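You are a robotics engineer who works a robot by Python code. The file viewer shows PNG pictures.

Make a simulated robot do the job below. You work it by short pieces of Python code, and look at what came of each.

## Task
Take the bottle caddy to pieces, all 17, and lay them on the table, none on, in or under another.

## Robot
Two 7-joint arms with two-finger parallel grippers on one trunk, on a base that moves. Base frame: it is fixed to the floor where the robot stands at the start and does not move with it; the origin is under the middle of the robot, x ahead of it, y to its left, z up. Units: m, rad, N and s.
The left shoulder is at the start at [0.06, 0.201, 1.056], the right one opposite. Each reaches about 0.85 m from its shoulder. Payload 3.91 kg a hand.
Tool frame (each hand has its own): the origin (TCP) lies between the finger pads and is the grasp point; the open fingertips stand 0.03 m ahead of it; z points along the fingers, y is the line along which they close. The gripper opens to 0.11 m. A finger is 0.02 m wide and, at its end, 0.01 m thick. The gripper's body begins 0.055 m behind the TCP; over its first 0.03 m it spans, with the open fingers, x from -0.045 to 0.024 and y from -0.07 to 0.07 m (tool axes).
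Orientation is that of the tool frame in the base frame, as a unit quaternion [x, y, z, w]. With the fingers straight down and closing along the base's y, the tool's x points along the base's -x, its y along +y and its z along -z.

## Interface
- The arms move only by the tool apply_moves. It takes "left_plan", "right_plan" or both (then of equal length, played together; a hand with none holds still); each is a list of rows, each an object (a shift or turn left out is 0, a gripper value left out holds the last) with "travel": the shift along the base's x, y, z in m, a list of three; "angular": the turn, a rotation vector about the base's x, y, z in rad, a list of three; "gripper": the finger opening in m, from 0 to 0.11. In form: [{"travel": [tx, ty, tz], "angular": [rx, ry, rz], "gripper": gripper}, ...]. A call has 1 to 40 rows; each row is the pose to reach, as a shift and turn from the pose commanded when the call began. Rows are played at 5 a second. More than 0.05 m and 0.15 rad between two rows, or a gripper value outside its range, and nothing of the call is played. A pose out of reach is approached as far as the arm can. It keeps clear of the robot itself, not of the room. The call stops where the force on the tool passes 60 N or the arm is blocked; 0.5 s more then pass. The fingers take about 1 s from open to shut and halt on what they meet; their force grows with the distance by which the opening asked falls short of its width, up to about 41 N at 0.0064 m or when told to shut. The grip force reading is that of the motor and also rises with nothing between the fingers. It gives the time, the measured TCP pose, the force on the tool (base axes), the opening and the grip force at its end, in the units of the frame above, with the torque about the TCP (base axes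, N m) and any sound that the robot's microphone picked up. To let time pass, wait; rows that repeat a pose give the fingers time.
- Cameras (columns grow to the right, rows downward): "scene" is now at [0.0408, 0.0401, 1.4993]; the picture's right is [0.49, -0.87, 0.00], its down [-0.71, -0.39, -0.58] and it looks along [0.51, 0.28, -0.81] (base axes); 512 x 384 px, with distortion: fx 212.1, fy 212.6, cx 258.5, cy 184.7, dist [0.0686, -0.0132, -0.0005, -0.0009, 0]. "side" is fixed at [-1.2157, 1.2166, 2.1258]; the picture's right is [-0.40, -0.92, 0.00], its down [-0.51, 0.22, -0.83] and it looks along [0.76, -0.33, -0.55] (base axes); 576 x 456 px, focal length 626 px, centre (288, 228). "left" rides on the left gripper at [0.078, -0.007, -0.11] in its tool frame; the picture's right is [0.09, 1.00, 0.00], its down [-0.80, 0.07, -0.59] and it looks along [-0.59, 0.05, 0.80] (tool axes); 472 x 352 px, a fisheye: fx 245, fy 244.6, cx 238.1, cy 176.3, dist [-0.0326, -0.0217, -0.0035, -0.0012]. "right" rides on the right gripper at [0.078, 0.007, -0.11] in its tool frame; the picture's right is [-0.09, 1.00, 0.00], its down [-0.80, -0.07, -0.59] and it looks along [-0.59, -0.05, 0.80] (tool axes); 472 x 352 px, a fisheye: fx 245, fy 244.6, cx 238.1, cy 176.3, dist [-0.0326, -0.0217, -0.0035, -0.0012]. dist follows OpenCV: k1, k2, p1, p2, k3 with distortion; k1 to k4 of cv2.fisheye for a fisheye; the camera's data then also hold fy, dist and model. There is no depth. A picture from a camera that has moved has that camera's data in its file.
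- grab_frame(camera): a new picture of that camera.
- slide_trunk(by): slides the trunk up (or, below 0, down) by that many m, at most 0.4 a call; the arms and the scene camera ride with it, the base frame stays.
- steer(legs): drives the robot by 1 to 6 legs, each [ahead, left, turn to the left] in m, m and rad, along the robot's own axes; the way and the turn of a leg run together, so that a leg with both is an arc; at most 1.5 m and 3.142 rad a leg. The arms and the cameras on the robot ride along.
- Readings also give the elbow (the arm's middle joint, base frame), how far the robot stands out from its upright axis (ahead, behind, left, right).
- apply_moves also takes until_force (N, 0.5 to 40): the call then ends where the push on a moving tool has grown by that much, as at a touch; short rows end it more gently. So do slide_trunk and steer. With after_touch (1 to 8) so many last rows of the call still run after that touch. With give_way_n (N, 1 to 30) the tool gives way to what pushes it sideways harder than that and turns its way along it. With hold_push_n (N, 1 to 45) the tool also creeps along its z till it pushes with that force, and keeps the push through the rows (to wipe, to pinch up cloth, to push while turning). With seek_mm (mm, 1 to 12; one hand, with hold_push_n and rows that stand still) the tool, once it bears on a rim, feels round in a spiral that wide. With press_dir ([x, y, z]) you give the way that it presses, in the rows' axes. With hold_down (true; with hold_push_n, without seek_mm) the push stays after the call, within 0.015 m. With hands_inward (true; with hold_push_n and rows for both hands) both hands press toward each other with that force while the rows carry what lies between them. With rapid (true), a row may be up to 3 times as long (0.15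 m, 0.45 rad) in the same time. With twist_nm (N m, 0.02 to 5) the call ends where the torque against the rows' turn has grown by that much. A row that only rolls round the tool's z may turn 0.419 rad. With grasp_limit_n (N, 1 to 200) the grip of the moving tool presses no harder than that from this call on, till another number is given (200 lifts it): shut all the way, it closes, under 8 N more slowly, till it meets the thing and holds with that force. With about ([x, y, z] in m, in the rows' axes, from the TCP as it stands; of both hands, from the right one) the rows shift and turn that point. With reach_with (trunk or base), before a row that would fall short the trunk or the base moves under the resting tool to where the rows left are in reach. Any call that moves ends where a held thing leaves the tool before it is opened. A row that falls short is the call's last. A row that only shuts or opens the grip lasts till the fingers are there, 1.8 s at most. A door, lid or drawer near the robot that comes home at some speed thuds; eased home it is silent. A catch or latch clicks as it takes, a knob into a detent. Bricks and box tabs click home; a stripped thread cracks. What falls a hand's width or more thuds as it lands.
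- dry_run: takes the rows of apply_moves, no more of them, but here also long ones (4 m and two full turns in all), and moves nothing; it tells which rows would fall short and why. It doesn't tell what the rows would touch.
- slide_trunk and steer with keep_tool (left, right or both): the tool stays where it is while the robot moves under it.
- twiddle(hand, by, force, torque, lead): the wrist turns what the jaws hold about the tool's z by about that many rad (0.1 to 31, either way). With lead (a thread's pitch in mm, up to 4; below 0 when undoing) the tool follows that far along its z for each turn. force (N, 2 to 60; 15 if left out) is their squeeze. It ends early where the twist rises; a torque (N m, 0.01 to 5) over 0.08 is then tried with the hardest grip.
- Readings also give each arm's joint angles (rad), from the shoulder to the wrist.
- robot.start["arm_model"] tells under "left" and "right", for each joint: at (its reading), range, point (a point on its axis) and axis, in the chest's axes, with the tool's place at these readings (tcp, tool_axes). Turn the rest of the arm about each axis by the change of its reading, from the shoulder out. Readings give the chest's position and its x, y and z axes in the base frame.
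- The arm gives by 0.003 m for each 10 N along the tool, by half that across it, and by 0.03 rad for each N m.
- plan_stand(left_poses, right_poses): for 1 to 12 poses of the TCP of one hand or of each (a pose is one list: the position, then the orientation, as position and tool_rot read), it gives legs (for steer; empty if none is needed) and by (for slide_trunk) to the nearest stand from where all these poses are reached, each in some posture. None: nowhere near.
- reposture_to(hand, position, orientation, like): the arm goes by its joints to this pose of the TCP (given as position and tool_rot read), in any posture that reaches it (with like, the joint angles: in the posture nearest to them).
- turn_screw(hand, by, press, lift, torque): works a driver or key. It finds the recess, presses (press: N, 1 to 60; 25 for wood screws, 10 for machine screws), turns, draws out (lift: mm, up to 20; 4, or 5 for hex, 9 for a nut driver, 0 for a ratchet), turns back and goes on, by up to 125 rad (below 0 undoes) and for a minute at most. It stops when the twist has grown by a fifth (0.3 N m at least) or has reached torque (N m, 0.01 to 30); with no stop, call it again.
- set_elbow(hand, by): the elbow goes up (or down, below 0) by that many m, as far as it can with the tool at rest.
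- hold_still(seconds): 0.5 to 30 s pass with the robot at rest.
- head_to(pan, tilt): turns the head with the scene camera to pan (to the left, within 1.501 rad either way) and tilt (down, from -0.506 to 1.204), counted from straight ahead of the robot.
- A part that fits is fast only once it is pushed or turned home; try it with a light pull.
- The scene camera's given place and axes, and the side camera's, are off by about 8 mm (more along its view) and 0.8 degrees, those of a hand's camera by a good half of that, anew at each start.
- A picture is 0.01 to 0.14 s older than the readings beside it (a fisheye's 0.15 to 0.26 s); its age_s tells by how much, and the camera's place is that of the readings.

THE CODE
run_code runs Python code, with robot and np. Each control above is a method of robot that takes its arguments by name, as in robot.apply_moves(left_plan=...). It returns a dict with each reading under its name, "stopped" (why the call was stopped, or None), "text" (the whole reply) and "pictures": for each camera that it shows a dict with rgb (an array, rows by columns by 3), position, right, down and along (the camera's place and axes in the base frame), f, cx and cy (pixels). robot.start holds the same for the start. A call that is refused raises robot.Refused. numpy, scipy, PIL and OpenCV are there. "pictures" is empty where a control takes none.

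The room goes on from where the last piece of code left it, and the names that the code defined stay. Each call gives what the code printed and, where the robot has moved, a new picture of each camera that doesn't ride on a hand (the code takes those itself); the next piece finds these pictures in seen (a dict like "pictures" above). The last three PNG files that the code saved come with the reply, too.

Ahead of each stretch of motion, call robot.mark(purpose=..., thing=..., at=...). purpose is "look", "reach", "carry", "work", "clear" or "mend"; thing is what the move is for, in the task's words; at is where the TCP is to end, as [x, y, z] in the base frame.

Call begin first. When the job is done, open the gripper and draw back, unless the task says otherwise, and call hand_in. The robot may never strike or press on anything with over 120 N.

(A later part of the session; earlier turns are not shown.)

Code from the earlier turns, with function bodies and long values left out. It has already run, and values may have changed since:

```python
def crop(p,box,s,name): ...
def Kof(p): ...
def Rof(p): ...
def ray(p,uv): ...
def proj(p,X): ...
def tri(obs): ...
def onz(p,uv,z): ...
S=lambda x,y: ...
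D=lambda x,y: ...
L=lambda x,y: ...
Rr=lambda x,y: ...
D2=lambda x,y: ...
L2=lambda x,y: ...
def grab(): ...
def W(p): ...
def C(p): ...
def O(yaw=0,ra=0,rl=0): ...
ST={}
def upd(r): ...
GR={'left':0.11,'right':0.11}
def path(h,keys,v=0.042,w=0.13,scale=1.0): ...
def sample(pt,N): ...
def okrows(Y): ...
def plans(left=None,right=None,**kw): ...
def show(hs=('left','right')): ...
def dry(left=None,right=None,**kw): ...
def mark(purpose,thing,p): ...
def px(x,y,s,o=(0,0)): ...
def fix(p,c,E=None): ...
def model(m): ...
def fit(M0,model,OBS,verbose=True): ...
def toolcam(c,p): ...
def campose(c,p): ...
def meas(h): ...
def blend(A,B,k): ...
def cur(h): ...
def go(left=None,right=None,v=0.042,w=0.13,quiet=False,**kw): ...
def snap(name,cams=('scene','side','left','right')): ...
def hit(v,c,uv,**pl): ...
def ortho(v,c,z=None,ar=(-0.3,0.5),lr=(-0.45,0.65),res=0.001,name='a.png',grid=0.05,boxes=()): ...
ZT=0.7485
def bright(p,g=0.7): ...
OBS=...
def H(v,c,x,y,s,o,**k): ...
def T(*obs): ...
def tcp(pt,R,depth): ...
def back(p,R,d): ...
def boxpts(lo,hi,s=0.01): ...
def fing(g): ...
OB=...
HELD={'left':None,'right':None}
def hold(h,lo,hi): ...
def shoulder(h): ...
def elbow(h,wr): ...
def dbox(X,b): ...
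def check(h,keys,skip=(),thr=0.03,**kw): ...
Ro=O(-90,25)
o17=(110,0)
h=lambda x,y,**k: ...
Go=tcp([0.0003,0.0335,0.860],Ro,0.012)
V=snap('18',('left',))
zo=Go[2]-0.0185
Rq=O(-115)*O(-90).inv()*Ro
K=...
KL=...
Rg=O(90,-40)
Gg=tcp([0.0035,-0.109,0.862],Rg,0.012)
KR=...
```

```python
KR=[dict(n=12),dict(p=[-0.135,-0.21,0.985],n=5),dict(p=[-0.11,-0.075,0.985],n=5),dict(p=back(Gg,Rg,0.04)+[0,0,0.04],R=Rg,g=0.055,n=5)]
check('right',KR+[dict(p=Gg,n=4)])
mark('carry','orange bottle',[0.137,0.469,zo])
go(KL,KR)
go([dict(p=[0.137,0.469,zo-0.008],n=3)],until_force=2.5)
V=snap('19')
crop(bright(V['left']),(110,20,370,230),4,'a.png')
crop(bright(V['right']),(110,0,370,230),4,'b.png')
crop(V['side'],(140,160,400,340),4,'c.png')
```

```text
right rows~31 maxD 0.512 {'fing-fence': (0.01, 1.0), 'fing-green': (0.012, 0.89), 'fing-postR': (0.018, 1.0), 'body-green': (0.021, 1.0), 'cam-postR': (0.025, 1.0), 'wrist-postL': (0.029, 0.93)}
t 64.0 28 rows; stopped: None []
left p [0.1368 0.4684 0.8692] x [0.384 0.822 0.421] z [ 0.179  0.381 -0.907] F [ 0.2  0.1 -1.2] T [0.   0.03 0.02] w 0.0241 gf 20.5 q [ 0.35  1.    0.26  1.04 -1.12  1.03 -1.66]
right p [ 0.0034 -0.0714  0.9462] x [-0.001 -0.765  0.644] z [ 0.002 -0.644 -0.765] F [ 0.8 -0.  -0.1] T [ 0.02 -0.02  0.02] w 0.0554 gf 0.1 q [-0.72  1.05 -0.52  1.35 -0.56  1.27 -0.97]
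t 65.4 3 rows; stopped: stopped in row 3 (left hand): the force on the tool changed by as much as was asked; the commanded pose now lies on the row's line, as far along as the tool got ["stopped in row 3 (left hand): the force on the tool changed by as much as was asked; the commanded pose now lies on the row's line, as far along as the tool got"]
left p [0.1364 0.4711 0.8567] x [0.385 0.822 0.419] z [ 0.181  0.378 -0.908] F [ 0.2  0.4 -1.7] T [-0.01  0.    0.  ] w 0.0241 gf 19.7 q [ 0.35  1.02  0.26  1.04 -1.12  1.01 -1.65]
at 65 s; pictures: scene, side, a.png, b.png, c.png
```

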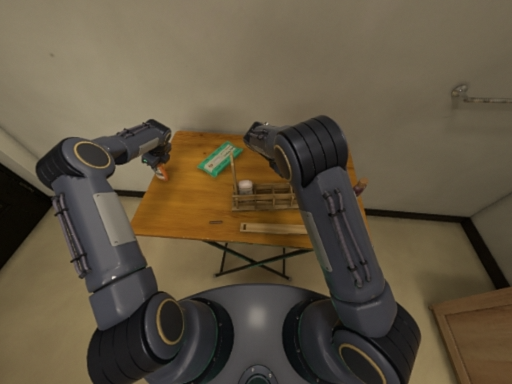

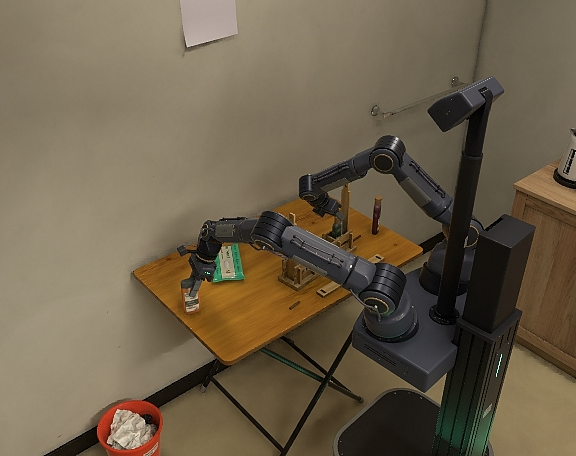

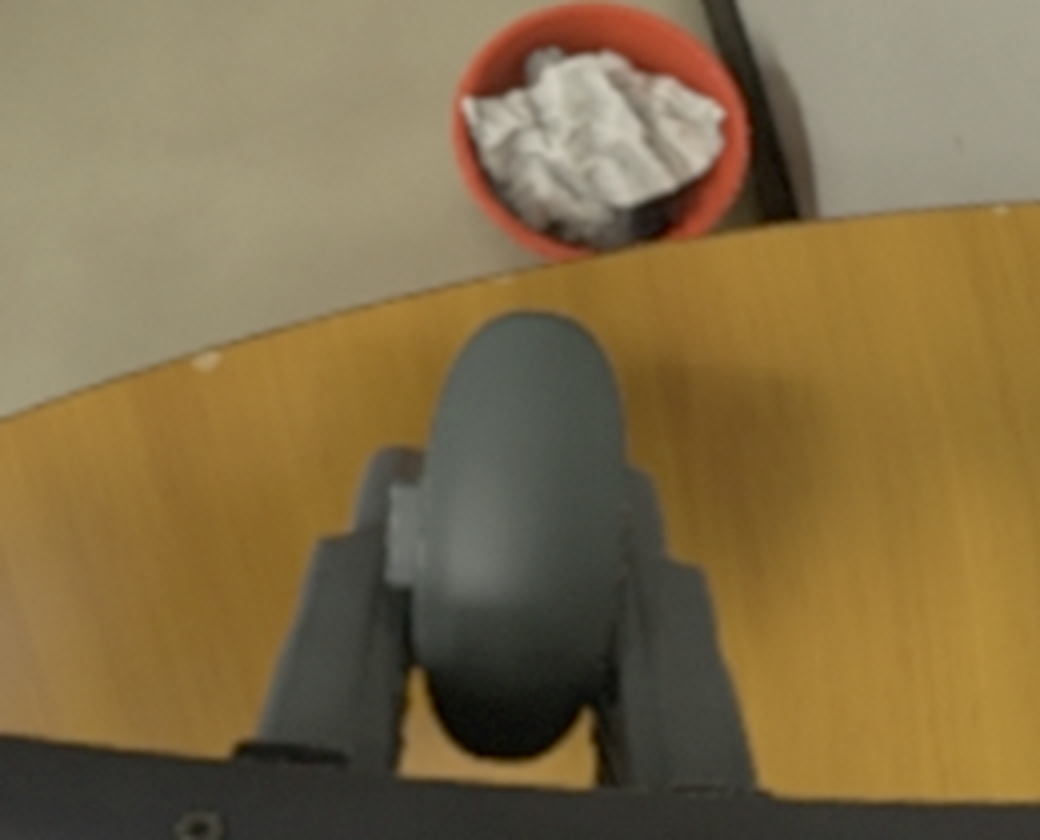

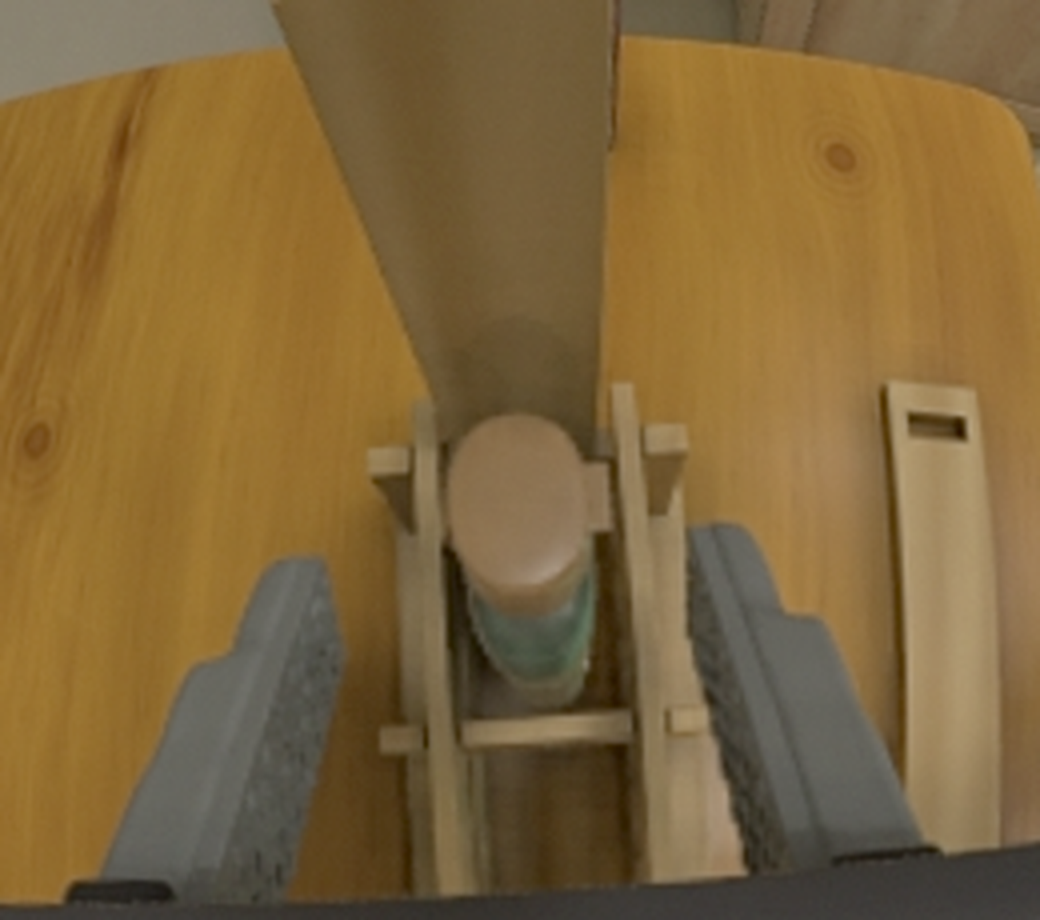

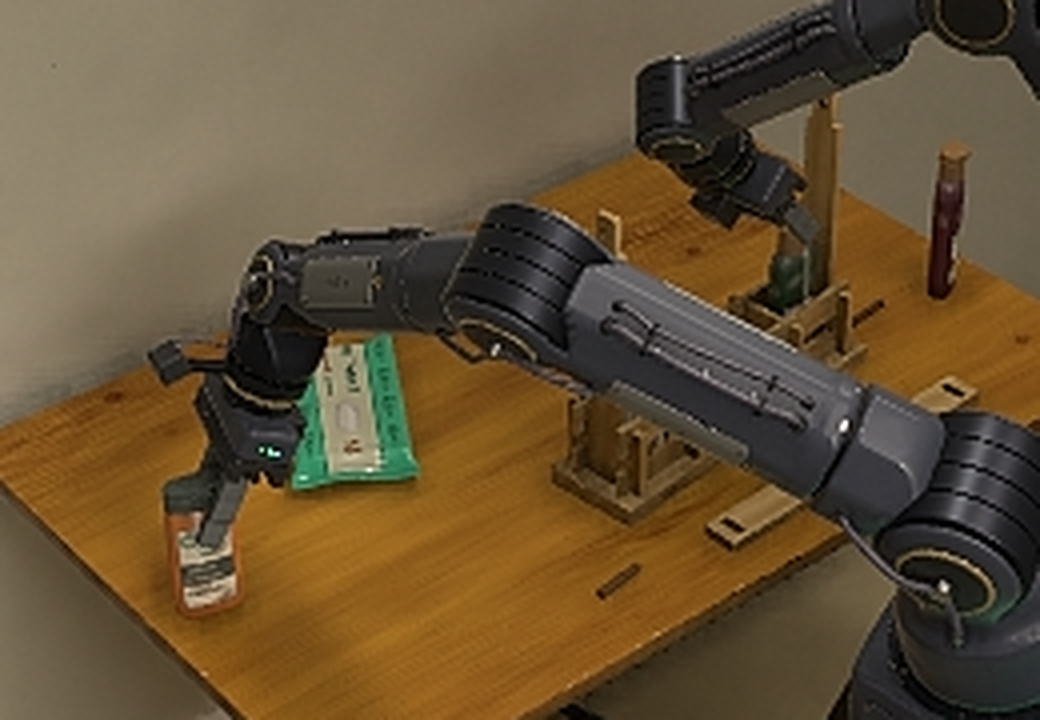

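```python
h=lambda x,y,**k:H('19','right',x,y,4,o17,**k)
print('green',[h(*q,z=0.905) for q in[(448,500),(588,497),(515,415),(522,588)]],h(530,680,z=0.87))
print('post',[h(*q,z=0.829) for q in[(369,450),(370,475),(685,425),(687,450)]])
print('slat ends',[h(*q,z=0.835) for q in[(413,400),(434,400),(612,384),(634,383)]])
OBS+=[('19','right','K1',px(840,157,4,o17)),('19','right','K2',px(37,440,4,o17))]
GR['left']=0.025; HELD['left']=None
OB['orange']=([0.118,0.45,ZT],[0.163,0.51,0.878])
Gg=tcp([0.0035,-0.109,0.861],Rg,0.012)
mark('reach','green bottle',Gg)
go([dict(d=[0,0,-0.0006],n=1),dict(g=0.058,n=3)],[dict(p=Gg,n=4)])
V=snap('20',('left','right'))
crop(bright(V['left']),(110,20,370,230),3,'a.png')
crop(bright(V['right']),(110,0,370,230),3,'b.png')
```

```text
green [array([ 0.0144, -0.1125,  0.905 ]), array([-0.0107, -0.111 ,  0.905 ]), array([ 0.0013, -0.1279,  0.905 ]), array([ 0.0022, -0.0953,  0.905 ])] [ 0.0034 -0.0823  0.87  ]
post [array([ 0.0439, -0.1512,  0.829 ]), array([ 0.0438, -0.144 ,  0.829 ]), array([-0.0404, -0.1513,  0.829 ]), array([-0.0401, -0.1442,  0.829 ])]
slat ends [array([ 0.0306, -0.162 ,  0.835 ]), array([ 0.025 , -0.1613,  0.835 ]), array([-0.0217, -0.1618,  0.835 ]), array([-0.0275, -0.1618,  0.835 ])]
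t 66.7 4 rows; stopped: None []
left p [0.1365 0.4709 0.8566] x [0.385 0.823 0.418] z [ 0.18   0.377 -0.908] F [-0.5 -0.8 -0.3] T [-0.   -0.01 -0.01] w 0.0582 gf 0.2 q [ 0.35  1.02  0.26  1.04 -1.12  1.01 -1.65]
right p [ 0.0031 -0.097   0.875 ] x [-0.    -0.763  0.646] z [ 0.004 -0.646 -0.763] F [ 0.3 -0.1 -0.1] T [0.   0.03 0.02] w 0.0554 gf 0.0 q [-0.64  1.15 -0.52  1.4  -0.59  1.1  -0.9 ]
at 67 s; pictures: scene, side, a.png, b.png
```

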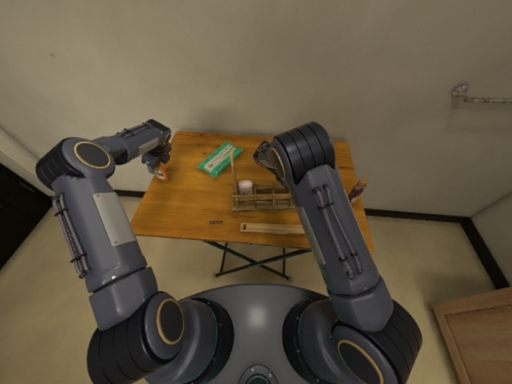

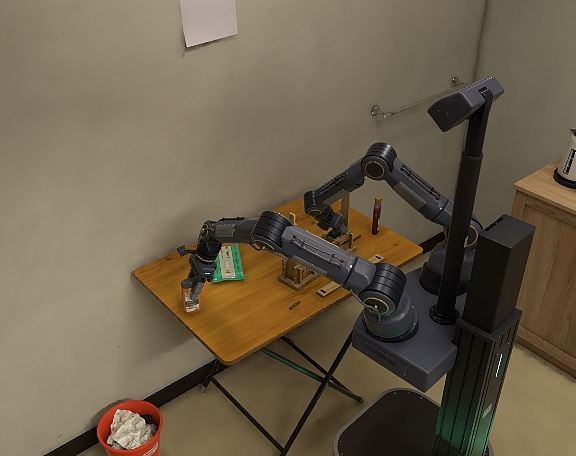

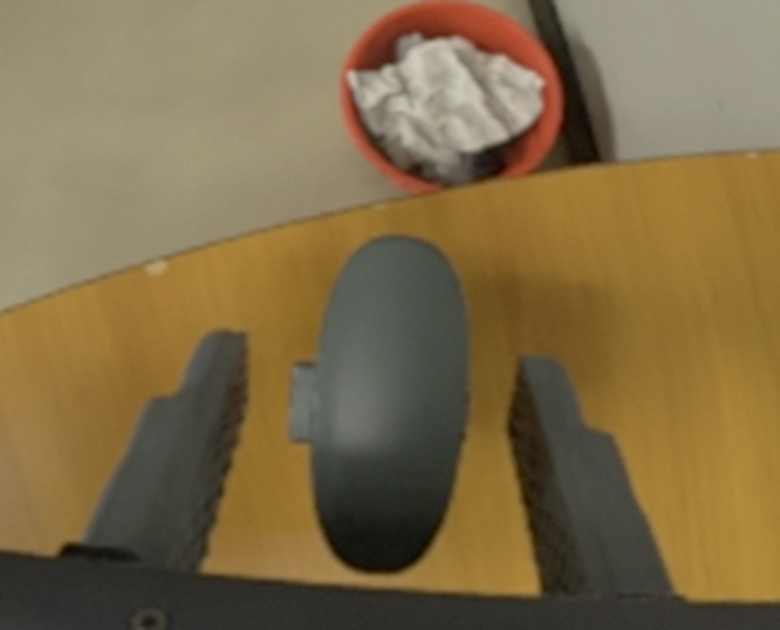

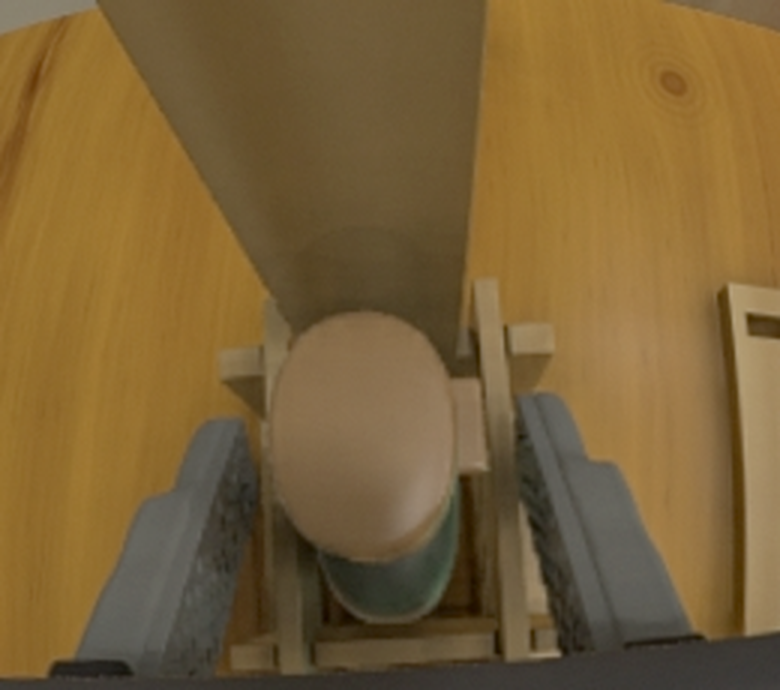

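```python
go(right=[dict(g=0.0,n=1)],grasp_limit_n=20)
hold('right',[-0.01,-0.138,0.7667],[0.016,-0.082,0.907]); del OB['green']
zg=Gg[2]-0.019
Rq=O(105)*O(90).inv()*Rg
KR=[dict(d=[0,0.002,0.088],n=4),dict(p=[-0.10,-0.10,0.972]),dict(p=[-0.15,-0.19,0.95]),dict(p=[-0.15,-0.281,0.895],R=Rq),dict(p=[-0.15,-0.282,zg+0.011],n=2)]
Rw=O(-90,40); Gw=tcp([0.0,0.108,0.857],Rw,0.012)
p,R=cur('left')
KL=[dict(p=back(p,R,0.03)+[0,0,0.045],n=4),dict(p=[-0.09,0.31,0.96],n=7),dict(p=[-0.135,0.2,0.97],n=4),dict(p=[-0.11,0.075,0.965],n=4),dict(p=back(Gw,Rw,0.04)+[0,0,0.03],R=Rw,g=0.055,n=5)]
check('right',KR); check('left',KL+[dict(p=Gw,n=4)]); dry(KL,KR+[dict(n=6)])
```

```text
t 68.5 1 rows; stopped: None []
right p [ 0.0024 -0.0968  0.8749] x [-0.    -0.763  0.647] z [ 0.005 -0.647 -0.763] F [-0.4  0.6  0.1] T [ 0.01 -0.01 -0.03] w 0.0264 gf 19.9 q [-0.64  1.14 -0.52  1.4  -0.59  1.1  -0.9 ]
right rows~16 maxD 0.503 {'held-fence': (-0.038, 0.06), 'held-base': (0.0, 0.0), 'held-postR': (0.002, 0.0), 'fing-fence': (0.009, 0.0), 'held-table': (0.01, 1.0), 'fing-postR': (0.016, 0.0), 'cam-postR': (0.027, 0.0)}
left rows~28 maxD 0.569 {'fing-orange': (-0.003, 0.01), 'fing-fence': (0.005, 1.0), 'fing-white': (0.009, 0.91), 'fing-postL': (0.016, 1.0), 'cam-postL': (0.024, 1.0), 'body-orange': (0.025, 0.0), 'wrist-postR': (0.025, 0.89)}
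25 rows; every row is in reach
at 69 s; pictures: scene, side
```

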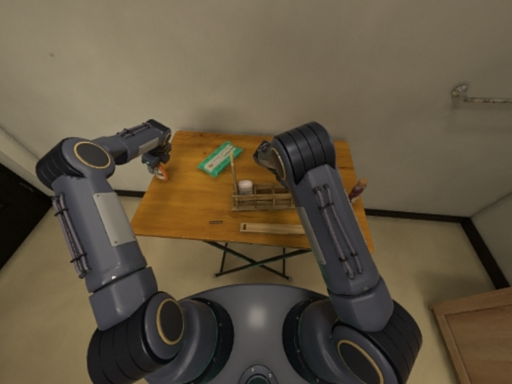

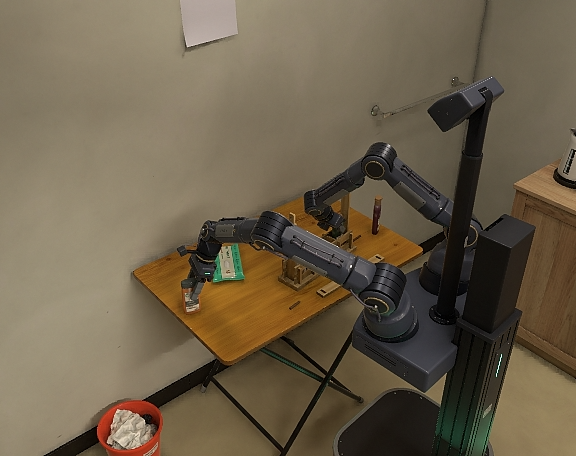

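```python
KL=[dict(p=back(p,R,0.03)+[0,0,0.045],n=4),dict(p=[-0.06,0.33,0.96],n=8),dict(p=[-0.125,0.23,0.97],R=O(-95,28),n=5)]
check('left',KL)
mark('carry','green bottle',[-0.15,-0.282,zg])
go(KL,KR)
go(right=[dict(p=[-0.15,-0.282,zg-0.008],n=3)],until_force=2.5)
V=snap('21')
crop(bright(V['right']),(110,0,370,230),3,'b.png')
crop(V['side'],(140,160,440,350),4,'c.png')
```

```text
left rows~17 maxD 0.565 {'fing-orange': (-0.003, 0.02), 'body-orange': (0.025, 0.0)}
t 73.0 17 rows; stopped: None []
left p [-0.1246  0.2305  0.97  ] x [0.087 0.879 0.469] z [-0.001  0.47  -0.882] F [-0.4 -0.2  0. ] T [0.04 0.02 0.04] w 0.0582 gf 0.0 q [-0.15  0.58  0.37  1.92 -0.91  1.38 -0.58]
right p [-0.1497 -0.2819  0.8666] x [ 0.198 -0.74   0.643] z [ 0.165 -0.621 -0.766] F [ 0.3 -0.8  0.3] T [0.   0.01 0.04] w 0.0264 gf 20.6 q [-0.65  0.89 -0.92  2.22 -1.45  0.35 -0.46]
t 74.3 3 rows; stopped: stopped in row 3 (right hand): the force on the tool changed by as much as was asked; the commanded pose now lies on the row's line, as far along as the tool got ["stopped in row 3 (right hand): the force on the tool changed by as much as was asked; the commanded pose now lies on the row's line, as far along as the tool got"]
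right p [-0.1504 -0.2824  0.8566] x [ 0.196 -0.74   0.644] z [ 0.163 -0.623 -0.765] F [-0.3  0.7 -0.9] T [0.01 0.04 0.03] w 0.0264 gf 20.5 q [-0.64  0.94 -0.93  2.21 -1.51  0.31 -0.38]
at 74 s; pictures: scene, side, b.png, c.png
```

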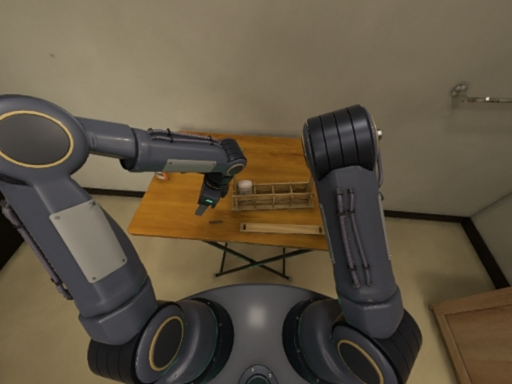

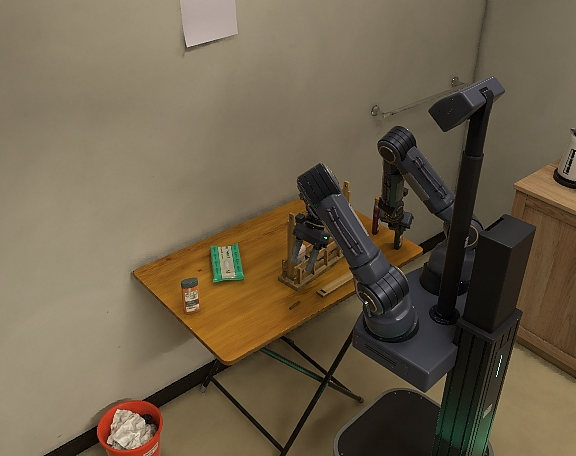

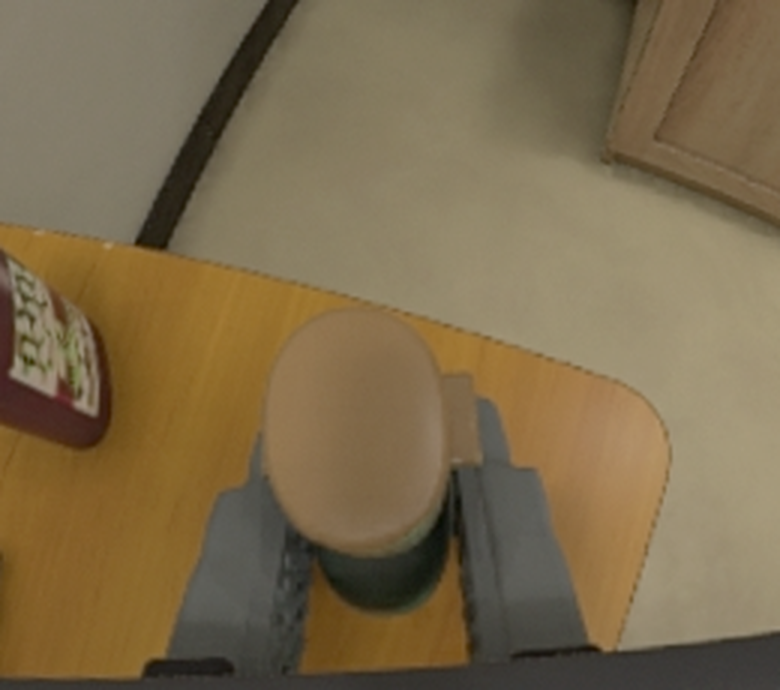

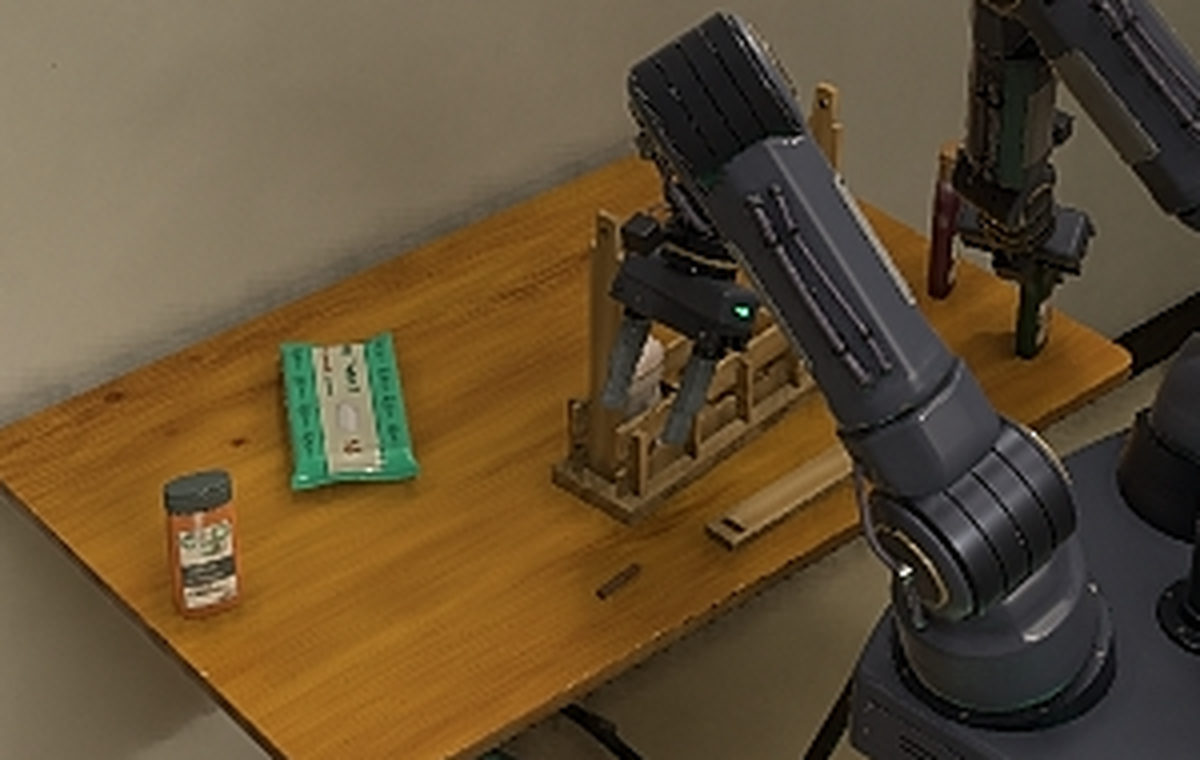

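```python
mark('clear','green bottle',[0.002,-0.25,1.02])
GR['right']=0.027; HELD['right']=None
go(right=[dict(d=[0,0,-0.0005],n=1),dict(g=0.06,n=3)],quiet=True)
OB['green']=([-0.167,-0.324,ZT],[-0.127,-0.266,0.89])
p,R=cur('right')
KR=[dict(p=back(p,R,0.015)+[0,0,0.075],n=4),dict(p=[-0.125,-0.285,1.01],R=O(98,-5),n=6),dict(p=[0.002,-0.245,1.025],R=O(90,45),n=9)]
KL=[dict(n=8),dict(p=[-0.115,0.085,0.965],n=6),dict(p=back(Gw,Rw,0.04)+[0,0,0.03],R=Rw,g=0.055,n=5)]
check('right',KR); check('left',KL+[dict(p=Gw,n=4)]); dry(KL,KR)
V=snap('22',('right',)); crop(bright(V['right']),(110,0,370,230),3,'b.png')
```

```text
t 76.0 4 rows; stopped: None []
right rows~19 maxD 0.556 {'fing-green': (0.003, 0.03), 'body-green': (0.016, 0.0)}
left rows~23 maxD 0.570 {'fing-fence': (0.005, 1.0), 'fing-white': (0.01, 0.89), 'fing-postL': (0.016, 1.0), 'cam-postL': (0.024, 1.0), 'wrist-postR': (0.025, 0.87)}
19 rows; every row is in reach
at 76 s; pictures: scene, side, b.png
```

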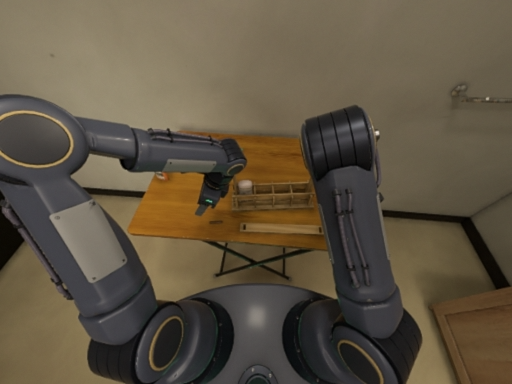

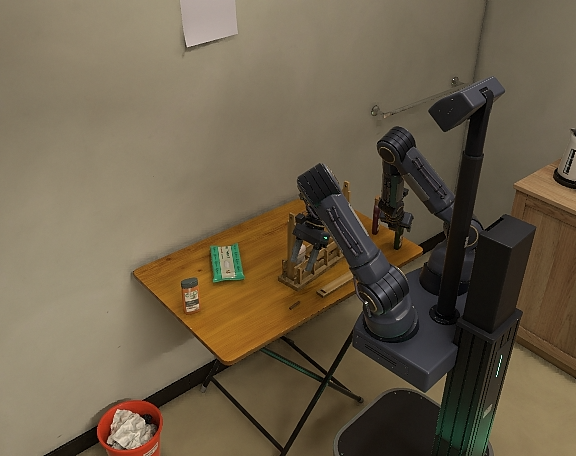

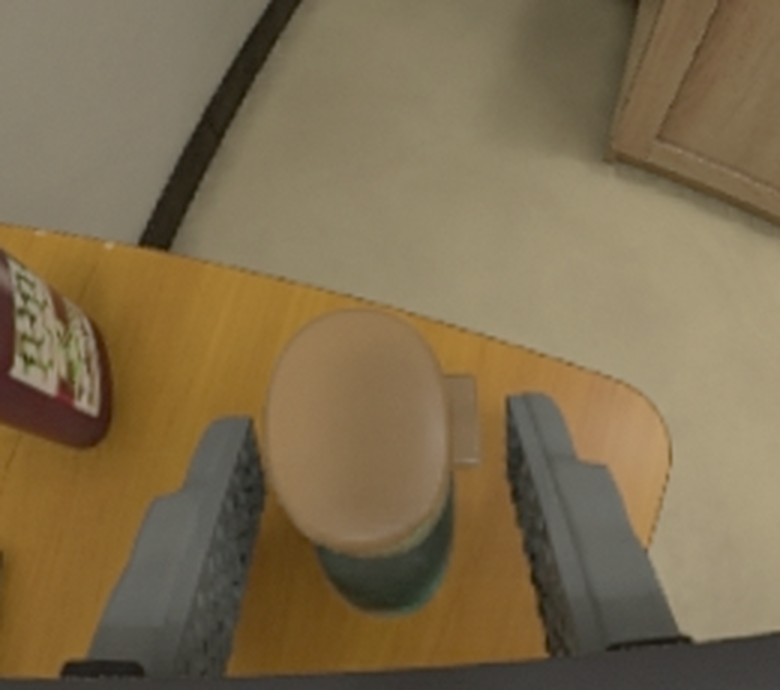

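```python
mark('reach','white bottle',Gw)
go(KL,KR)
V=snap('23')
crop(bright(V['left']),(110,0,370,230),4,'a.png')
crop(bright(V['right']),(0,0,472,352),2.5,'b.png')
crop(V['side'],(140,160,440,350),4,'c.png')
```

```text
t 80.9 19 rows; stopped: None []
left p [-3.000e-04  7.120e-02  9.315e-01] x [-0.001  0.765  0.644] z [-0.     0.644 -0.765] F [-0.3 -1.  -0.6] T [-0.02 -0.   -0.01] w 0.0554 gf 0.1 q [-0.47  1.23  0.25  1.02 -0.98  1.75 -0.6 ]
right p [ 0.0024 -0.2448  1.0245] x [ 0.001 -0.706 -0.708] z [ 0.002  0.708 -0.706] F [-0.7  0.3 -0.4] T [ 0.01 -0.    0.01] w 0.0596 gf 0.0 q [ 0.18  0.72 -0.38  1.1   0.61  1.61 -2.16]
at 81 s; pictures: scene, side, a.png, b.png, c.png
```

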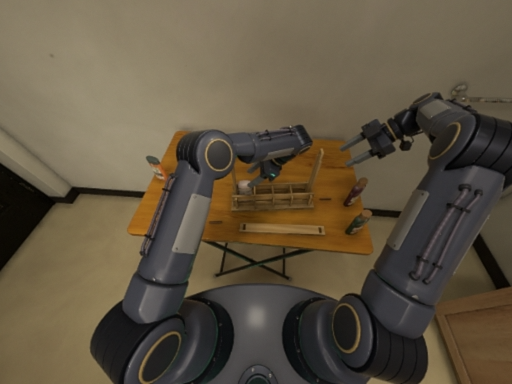

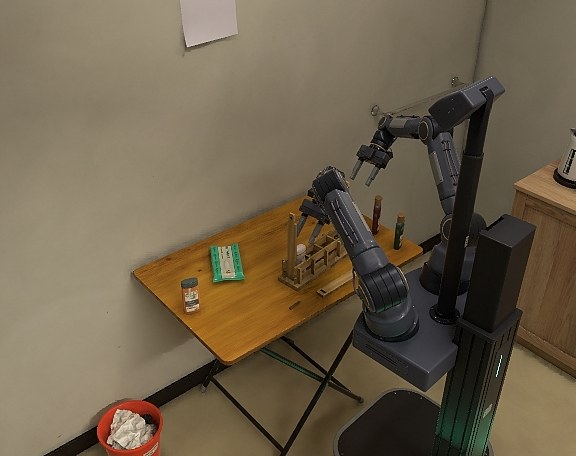

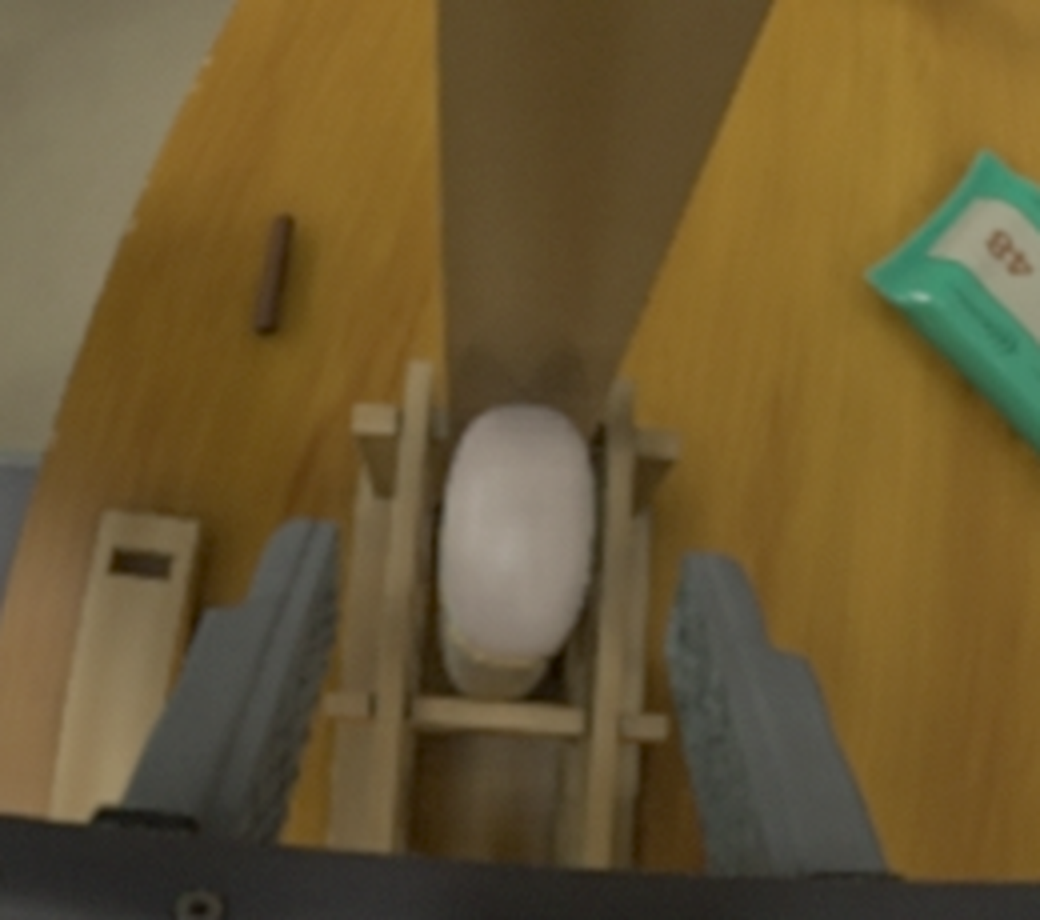

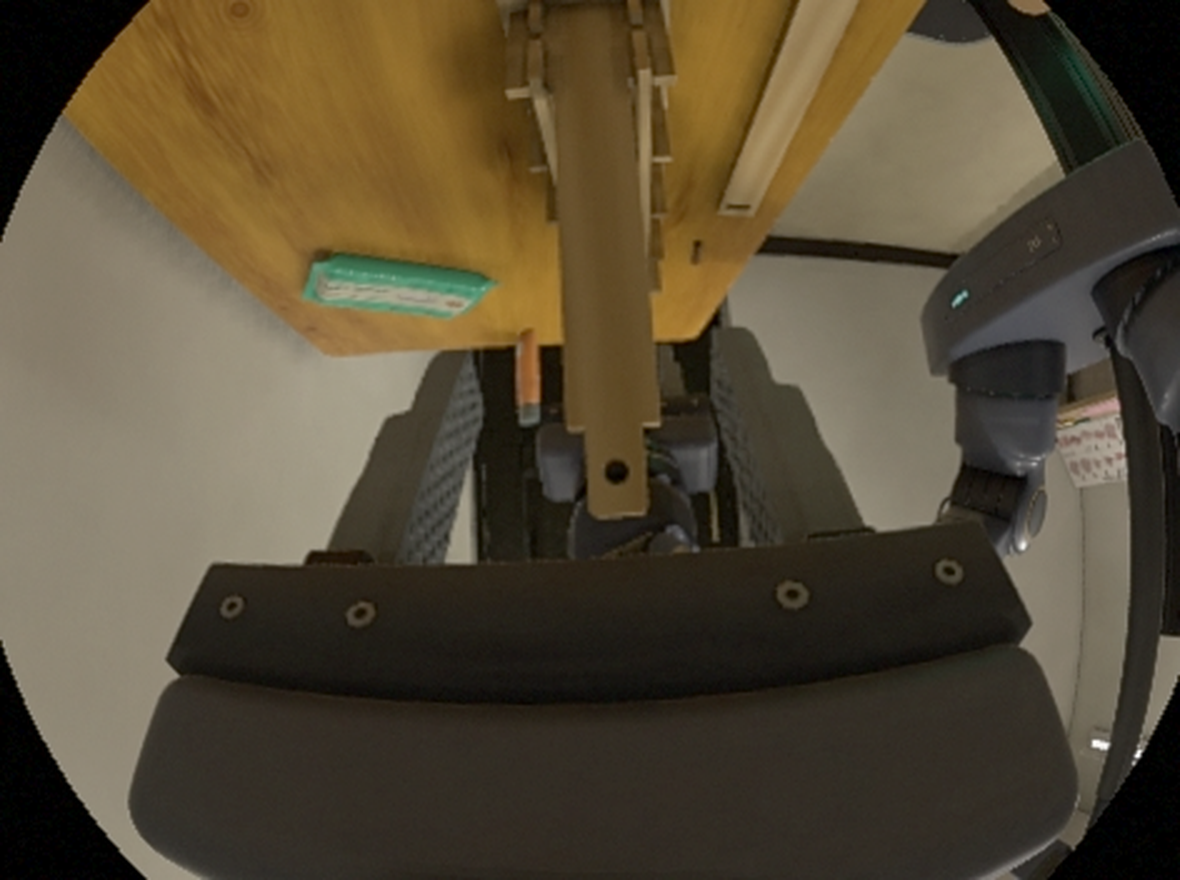

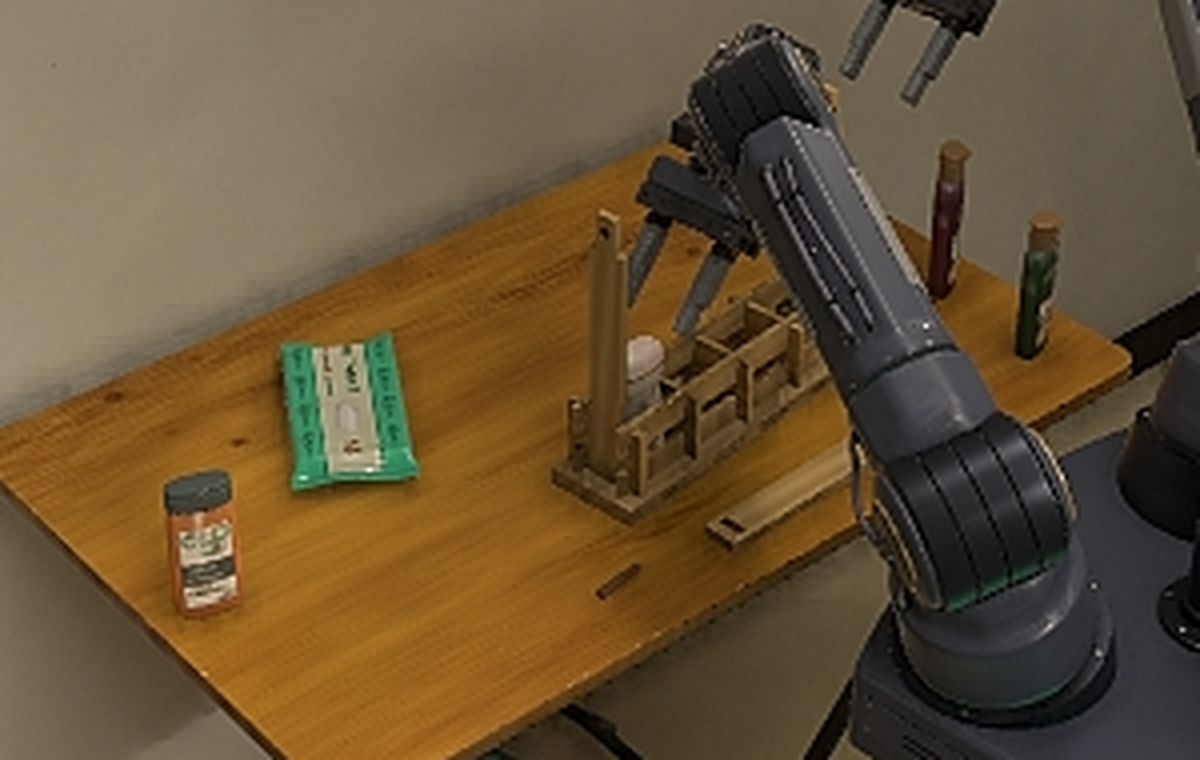

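```python
h=lambda x,y,**k:H('23','left',x,y,4,o17,**k)
print('white',[h(*q,z=0.876) for q in[(441,540),(595,540),(525,404),(505,660)]])
print('slats',[h(*q,z=0.835) for q in[(408,362),(431,362),(613,380),(636,382),(372,840),(398,840),(583,855),(611,855)]])
Gw=tcp([0.0,0.109,0.8575],Rw,0.012)
go([dict(p=Gw,n=4)])
go([dict(g=0.0,n=1)],grasp_limit_n=20)
hold('left',[-0.016,0.081,0.7667],[0.016,0.137,0.886]); del OB['white']
zw=Gw[2]-0.019
Rq=O(-120)*O(-90).inv()*Rw
K=[dict(d=[0,-0.002,0.088],n=4),dict(p=[-0.10,0.095,0.968]),dict(p=[-0.135,0.2,0.965]),dict(p=[-0.07,0.335,0.94]),dict(p=[0.133,0.38,0.895],R=Rq),dict(p=[0.135,0.381,zw+0.011],n=2)]
check('left',K); dry(K)
V=snap('24',('left',)); crop(bright(V['left']),(110,0,370,230),3,'b.png')
```

```text
white [array([-0.0133,  0.1062,  0.876 ]), array([0.0176, 0.1088, 0.876 ]), array([0.0014, 0.1368, 0.876 ]), array([0.0013, 0.083 , 0.876 ])]
slats [array([-0.0277,  0.1619,  0.835 ]), array([-0.0218,  0.1623,  0.835 ]), array([0.0248, 0.1617, 0.835 ]), array([0.0308, 0.1619, 0.835 ]), array([-0.0257,  0.0419,  0.835 ]), array([-0.0195,  0.0424,  0.835 ]), array([0.0248, 0.042 , 0.835 ]), array([0.0316, 0.0424, 0.835 ])]
t 82.1 4 rows; stopped: None []
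left p [5.000e-04 9.780e-02 8.709e-01] x [-0.001  0.764  0.645] z [-0.     0.645 -0.764] F [-0.2  0.1  1. ] T [ 0.02  0.01 -0.02] w 0.0554 gf 0.1 q [-0.41  1.29  0.21  1.1  -1.01  1.61 -0.54]
t 83.6 1 rows; stopped: None []
left p [8.000e-04 9.790e-02 8.708e-01] x [-0.     0.764  0.645] z [-0.001  0.645 -0.764] F [-1.2  0.1  2.2] T [ 0.02 -0.05  0.02] w 0.0306 gf 19.1 q [-0.41  1.29  0.21  1.1  -1.01  1.62 -0.55]
left rows~24 maxD 0.557 {'held-fence': (-0.038, 0.01), 'held-base': (0.0, 0.0), 'held-postL': (0.001, 0.0), 'fing-fence': (0.005, 0.0), 'held-table': (0.011, 1.0), 'fing-postL': (0.013, 0.0), 'held-wipes': (0.018, 0.96), 'cam-postL': (0.023, 0.0), 'wrist-postL': (0.024, 0.7), 'held-orange': (0.027, 1.0), 'body-postL': (0.029, 0.54)}
25 rows; every row is in reach
at 84 s; pictures: scene, side, b.png
```

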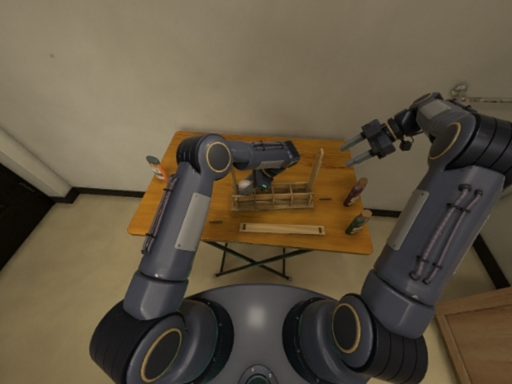

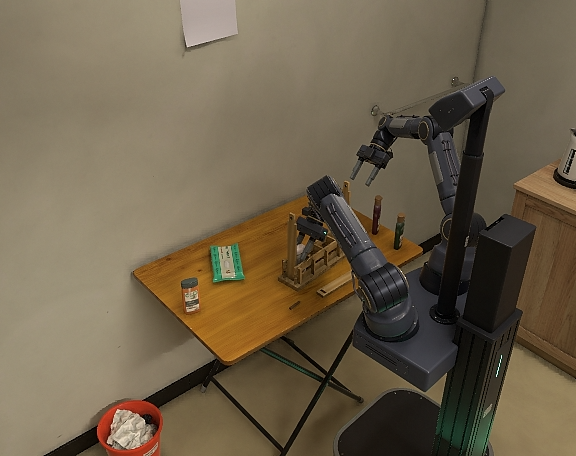

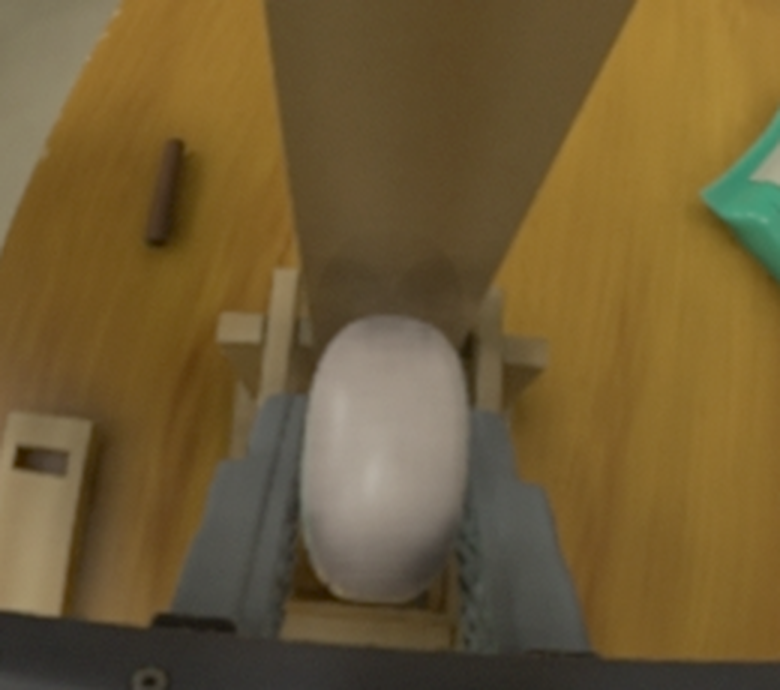

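```python
K=[dict(d=[0,-0.002,0.088],n=4),dict(p=[-0.10,0.095,0.972]),dict(p=[-0.135,0.21,0.975]),dict(p=[-0.075,0.355,0.96]),dict(p=[0.131,0.378,0.90],R=Rq),dict(p=[0.133,0.378,zw+0.011],n=2)]
check('left',K)
mark('carry','white bottle',[0.133,0.378,zw])
go(K)
go([dict(p=[0.133,0.378,zw-0.008],n=3)],until_force=2.5)
V=snap('25')
crop(bright(V['left']),(0,0,472,352),2,'a.png')
crop(V['side'],(140,160,440,350),4,'c.png')
crop(V['scene'],(215,150,335,225),9,'b.png')
```

```text
left rows~25 maxD 0.557 {'held-fence': (-0.038, 0.01), 'held-base': (-0.0, 0.0), 'held-postL': (0.001, 0.0), 'fing-fence': (0.005, 0.0), 'held-table': (0.011, 1.0), 'fing-postL': (0.013, 0.0), 'held-wipes': (0.015, 0.96), 'cam-postL': (0.024, 0.0), 'held-orange': (0.03, 1.0)}
t 89.4 26 rows; stopped: None []
left p [0.1327 0.3774 0.8635] x [0.383 0.663 0.644] z [ 0.323  0.557 -0.765] F [ 0.3  0.9 -0.4] T [ 0.02 -0.04  0.03] w 0.0301 gf 19.0 q [ 0.11  1.02  0.13  1.29 -1.45  1.01 -1.19]
t 90.7 3 rows; stopped: stopped in row 3 (left hand): the force on the tool changed by as much as was asked; the commanded pose now lies on the row's line, as far along as the tool got ["stopped in row 3 (left hand): the force on the tool changed by as much as was asked; the commanded pose now lies on the row's line, as far along as the tool got"]
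left p [0.1341 0.379  0.8527] x [0.382 0.661 0.645] z [ 0.326  0.557 -0.764] F [ 0.3  0.3 -1.3] T [ 0.03 -0.05 -0.04] w 0.0301 gf 19.1 q [ 0.11  1.05  0.12  1.27 -1.46  0.99 -1.18]
at 91 s; pictures: scene, side, a.png, c.png, b.png
```

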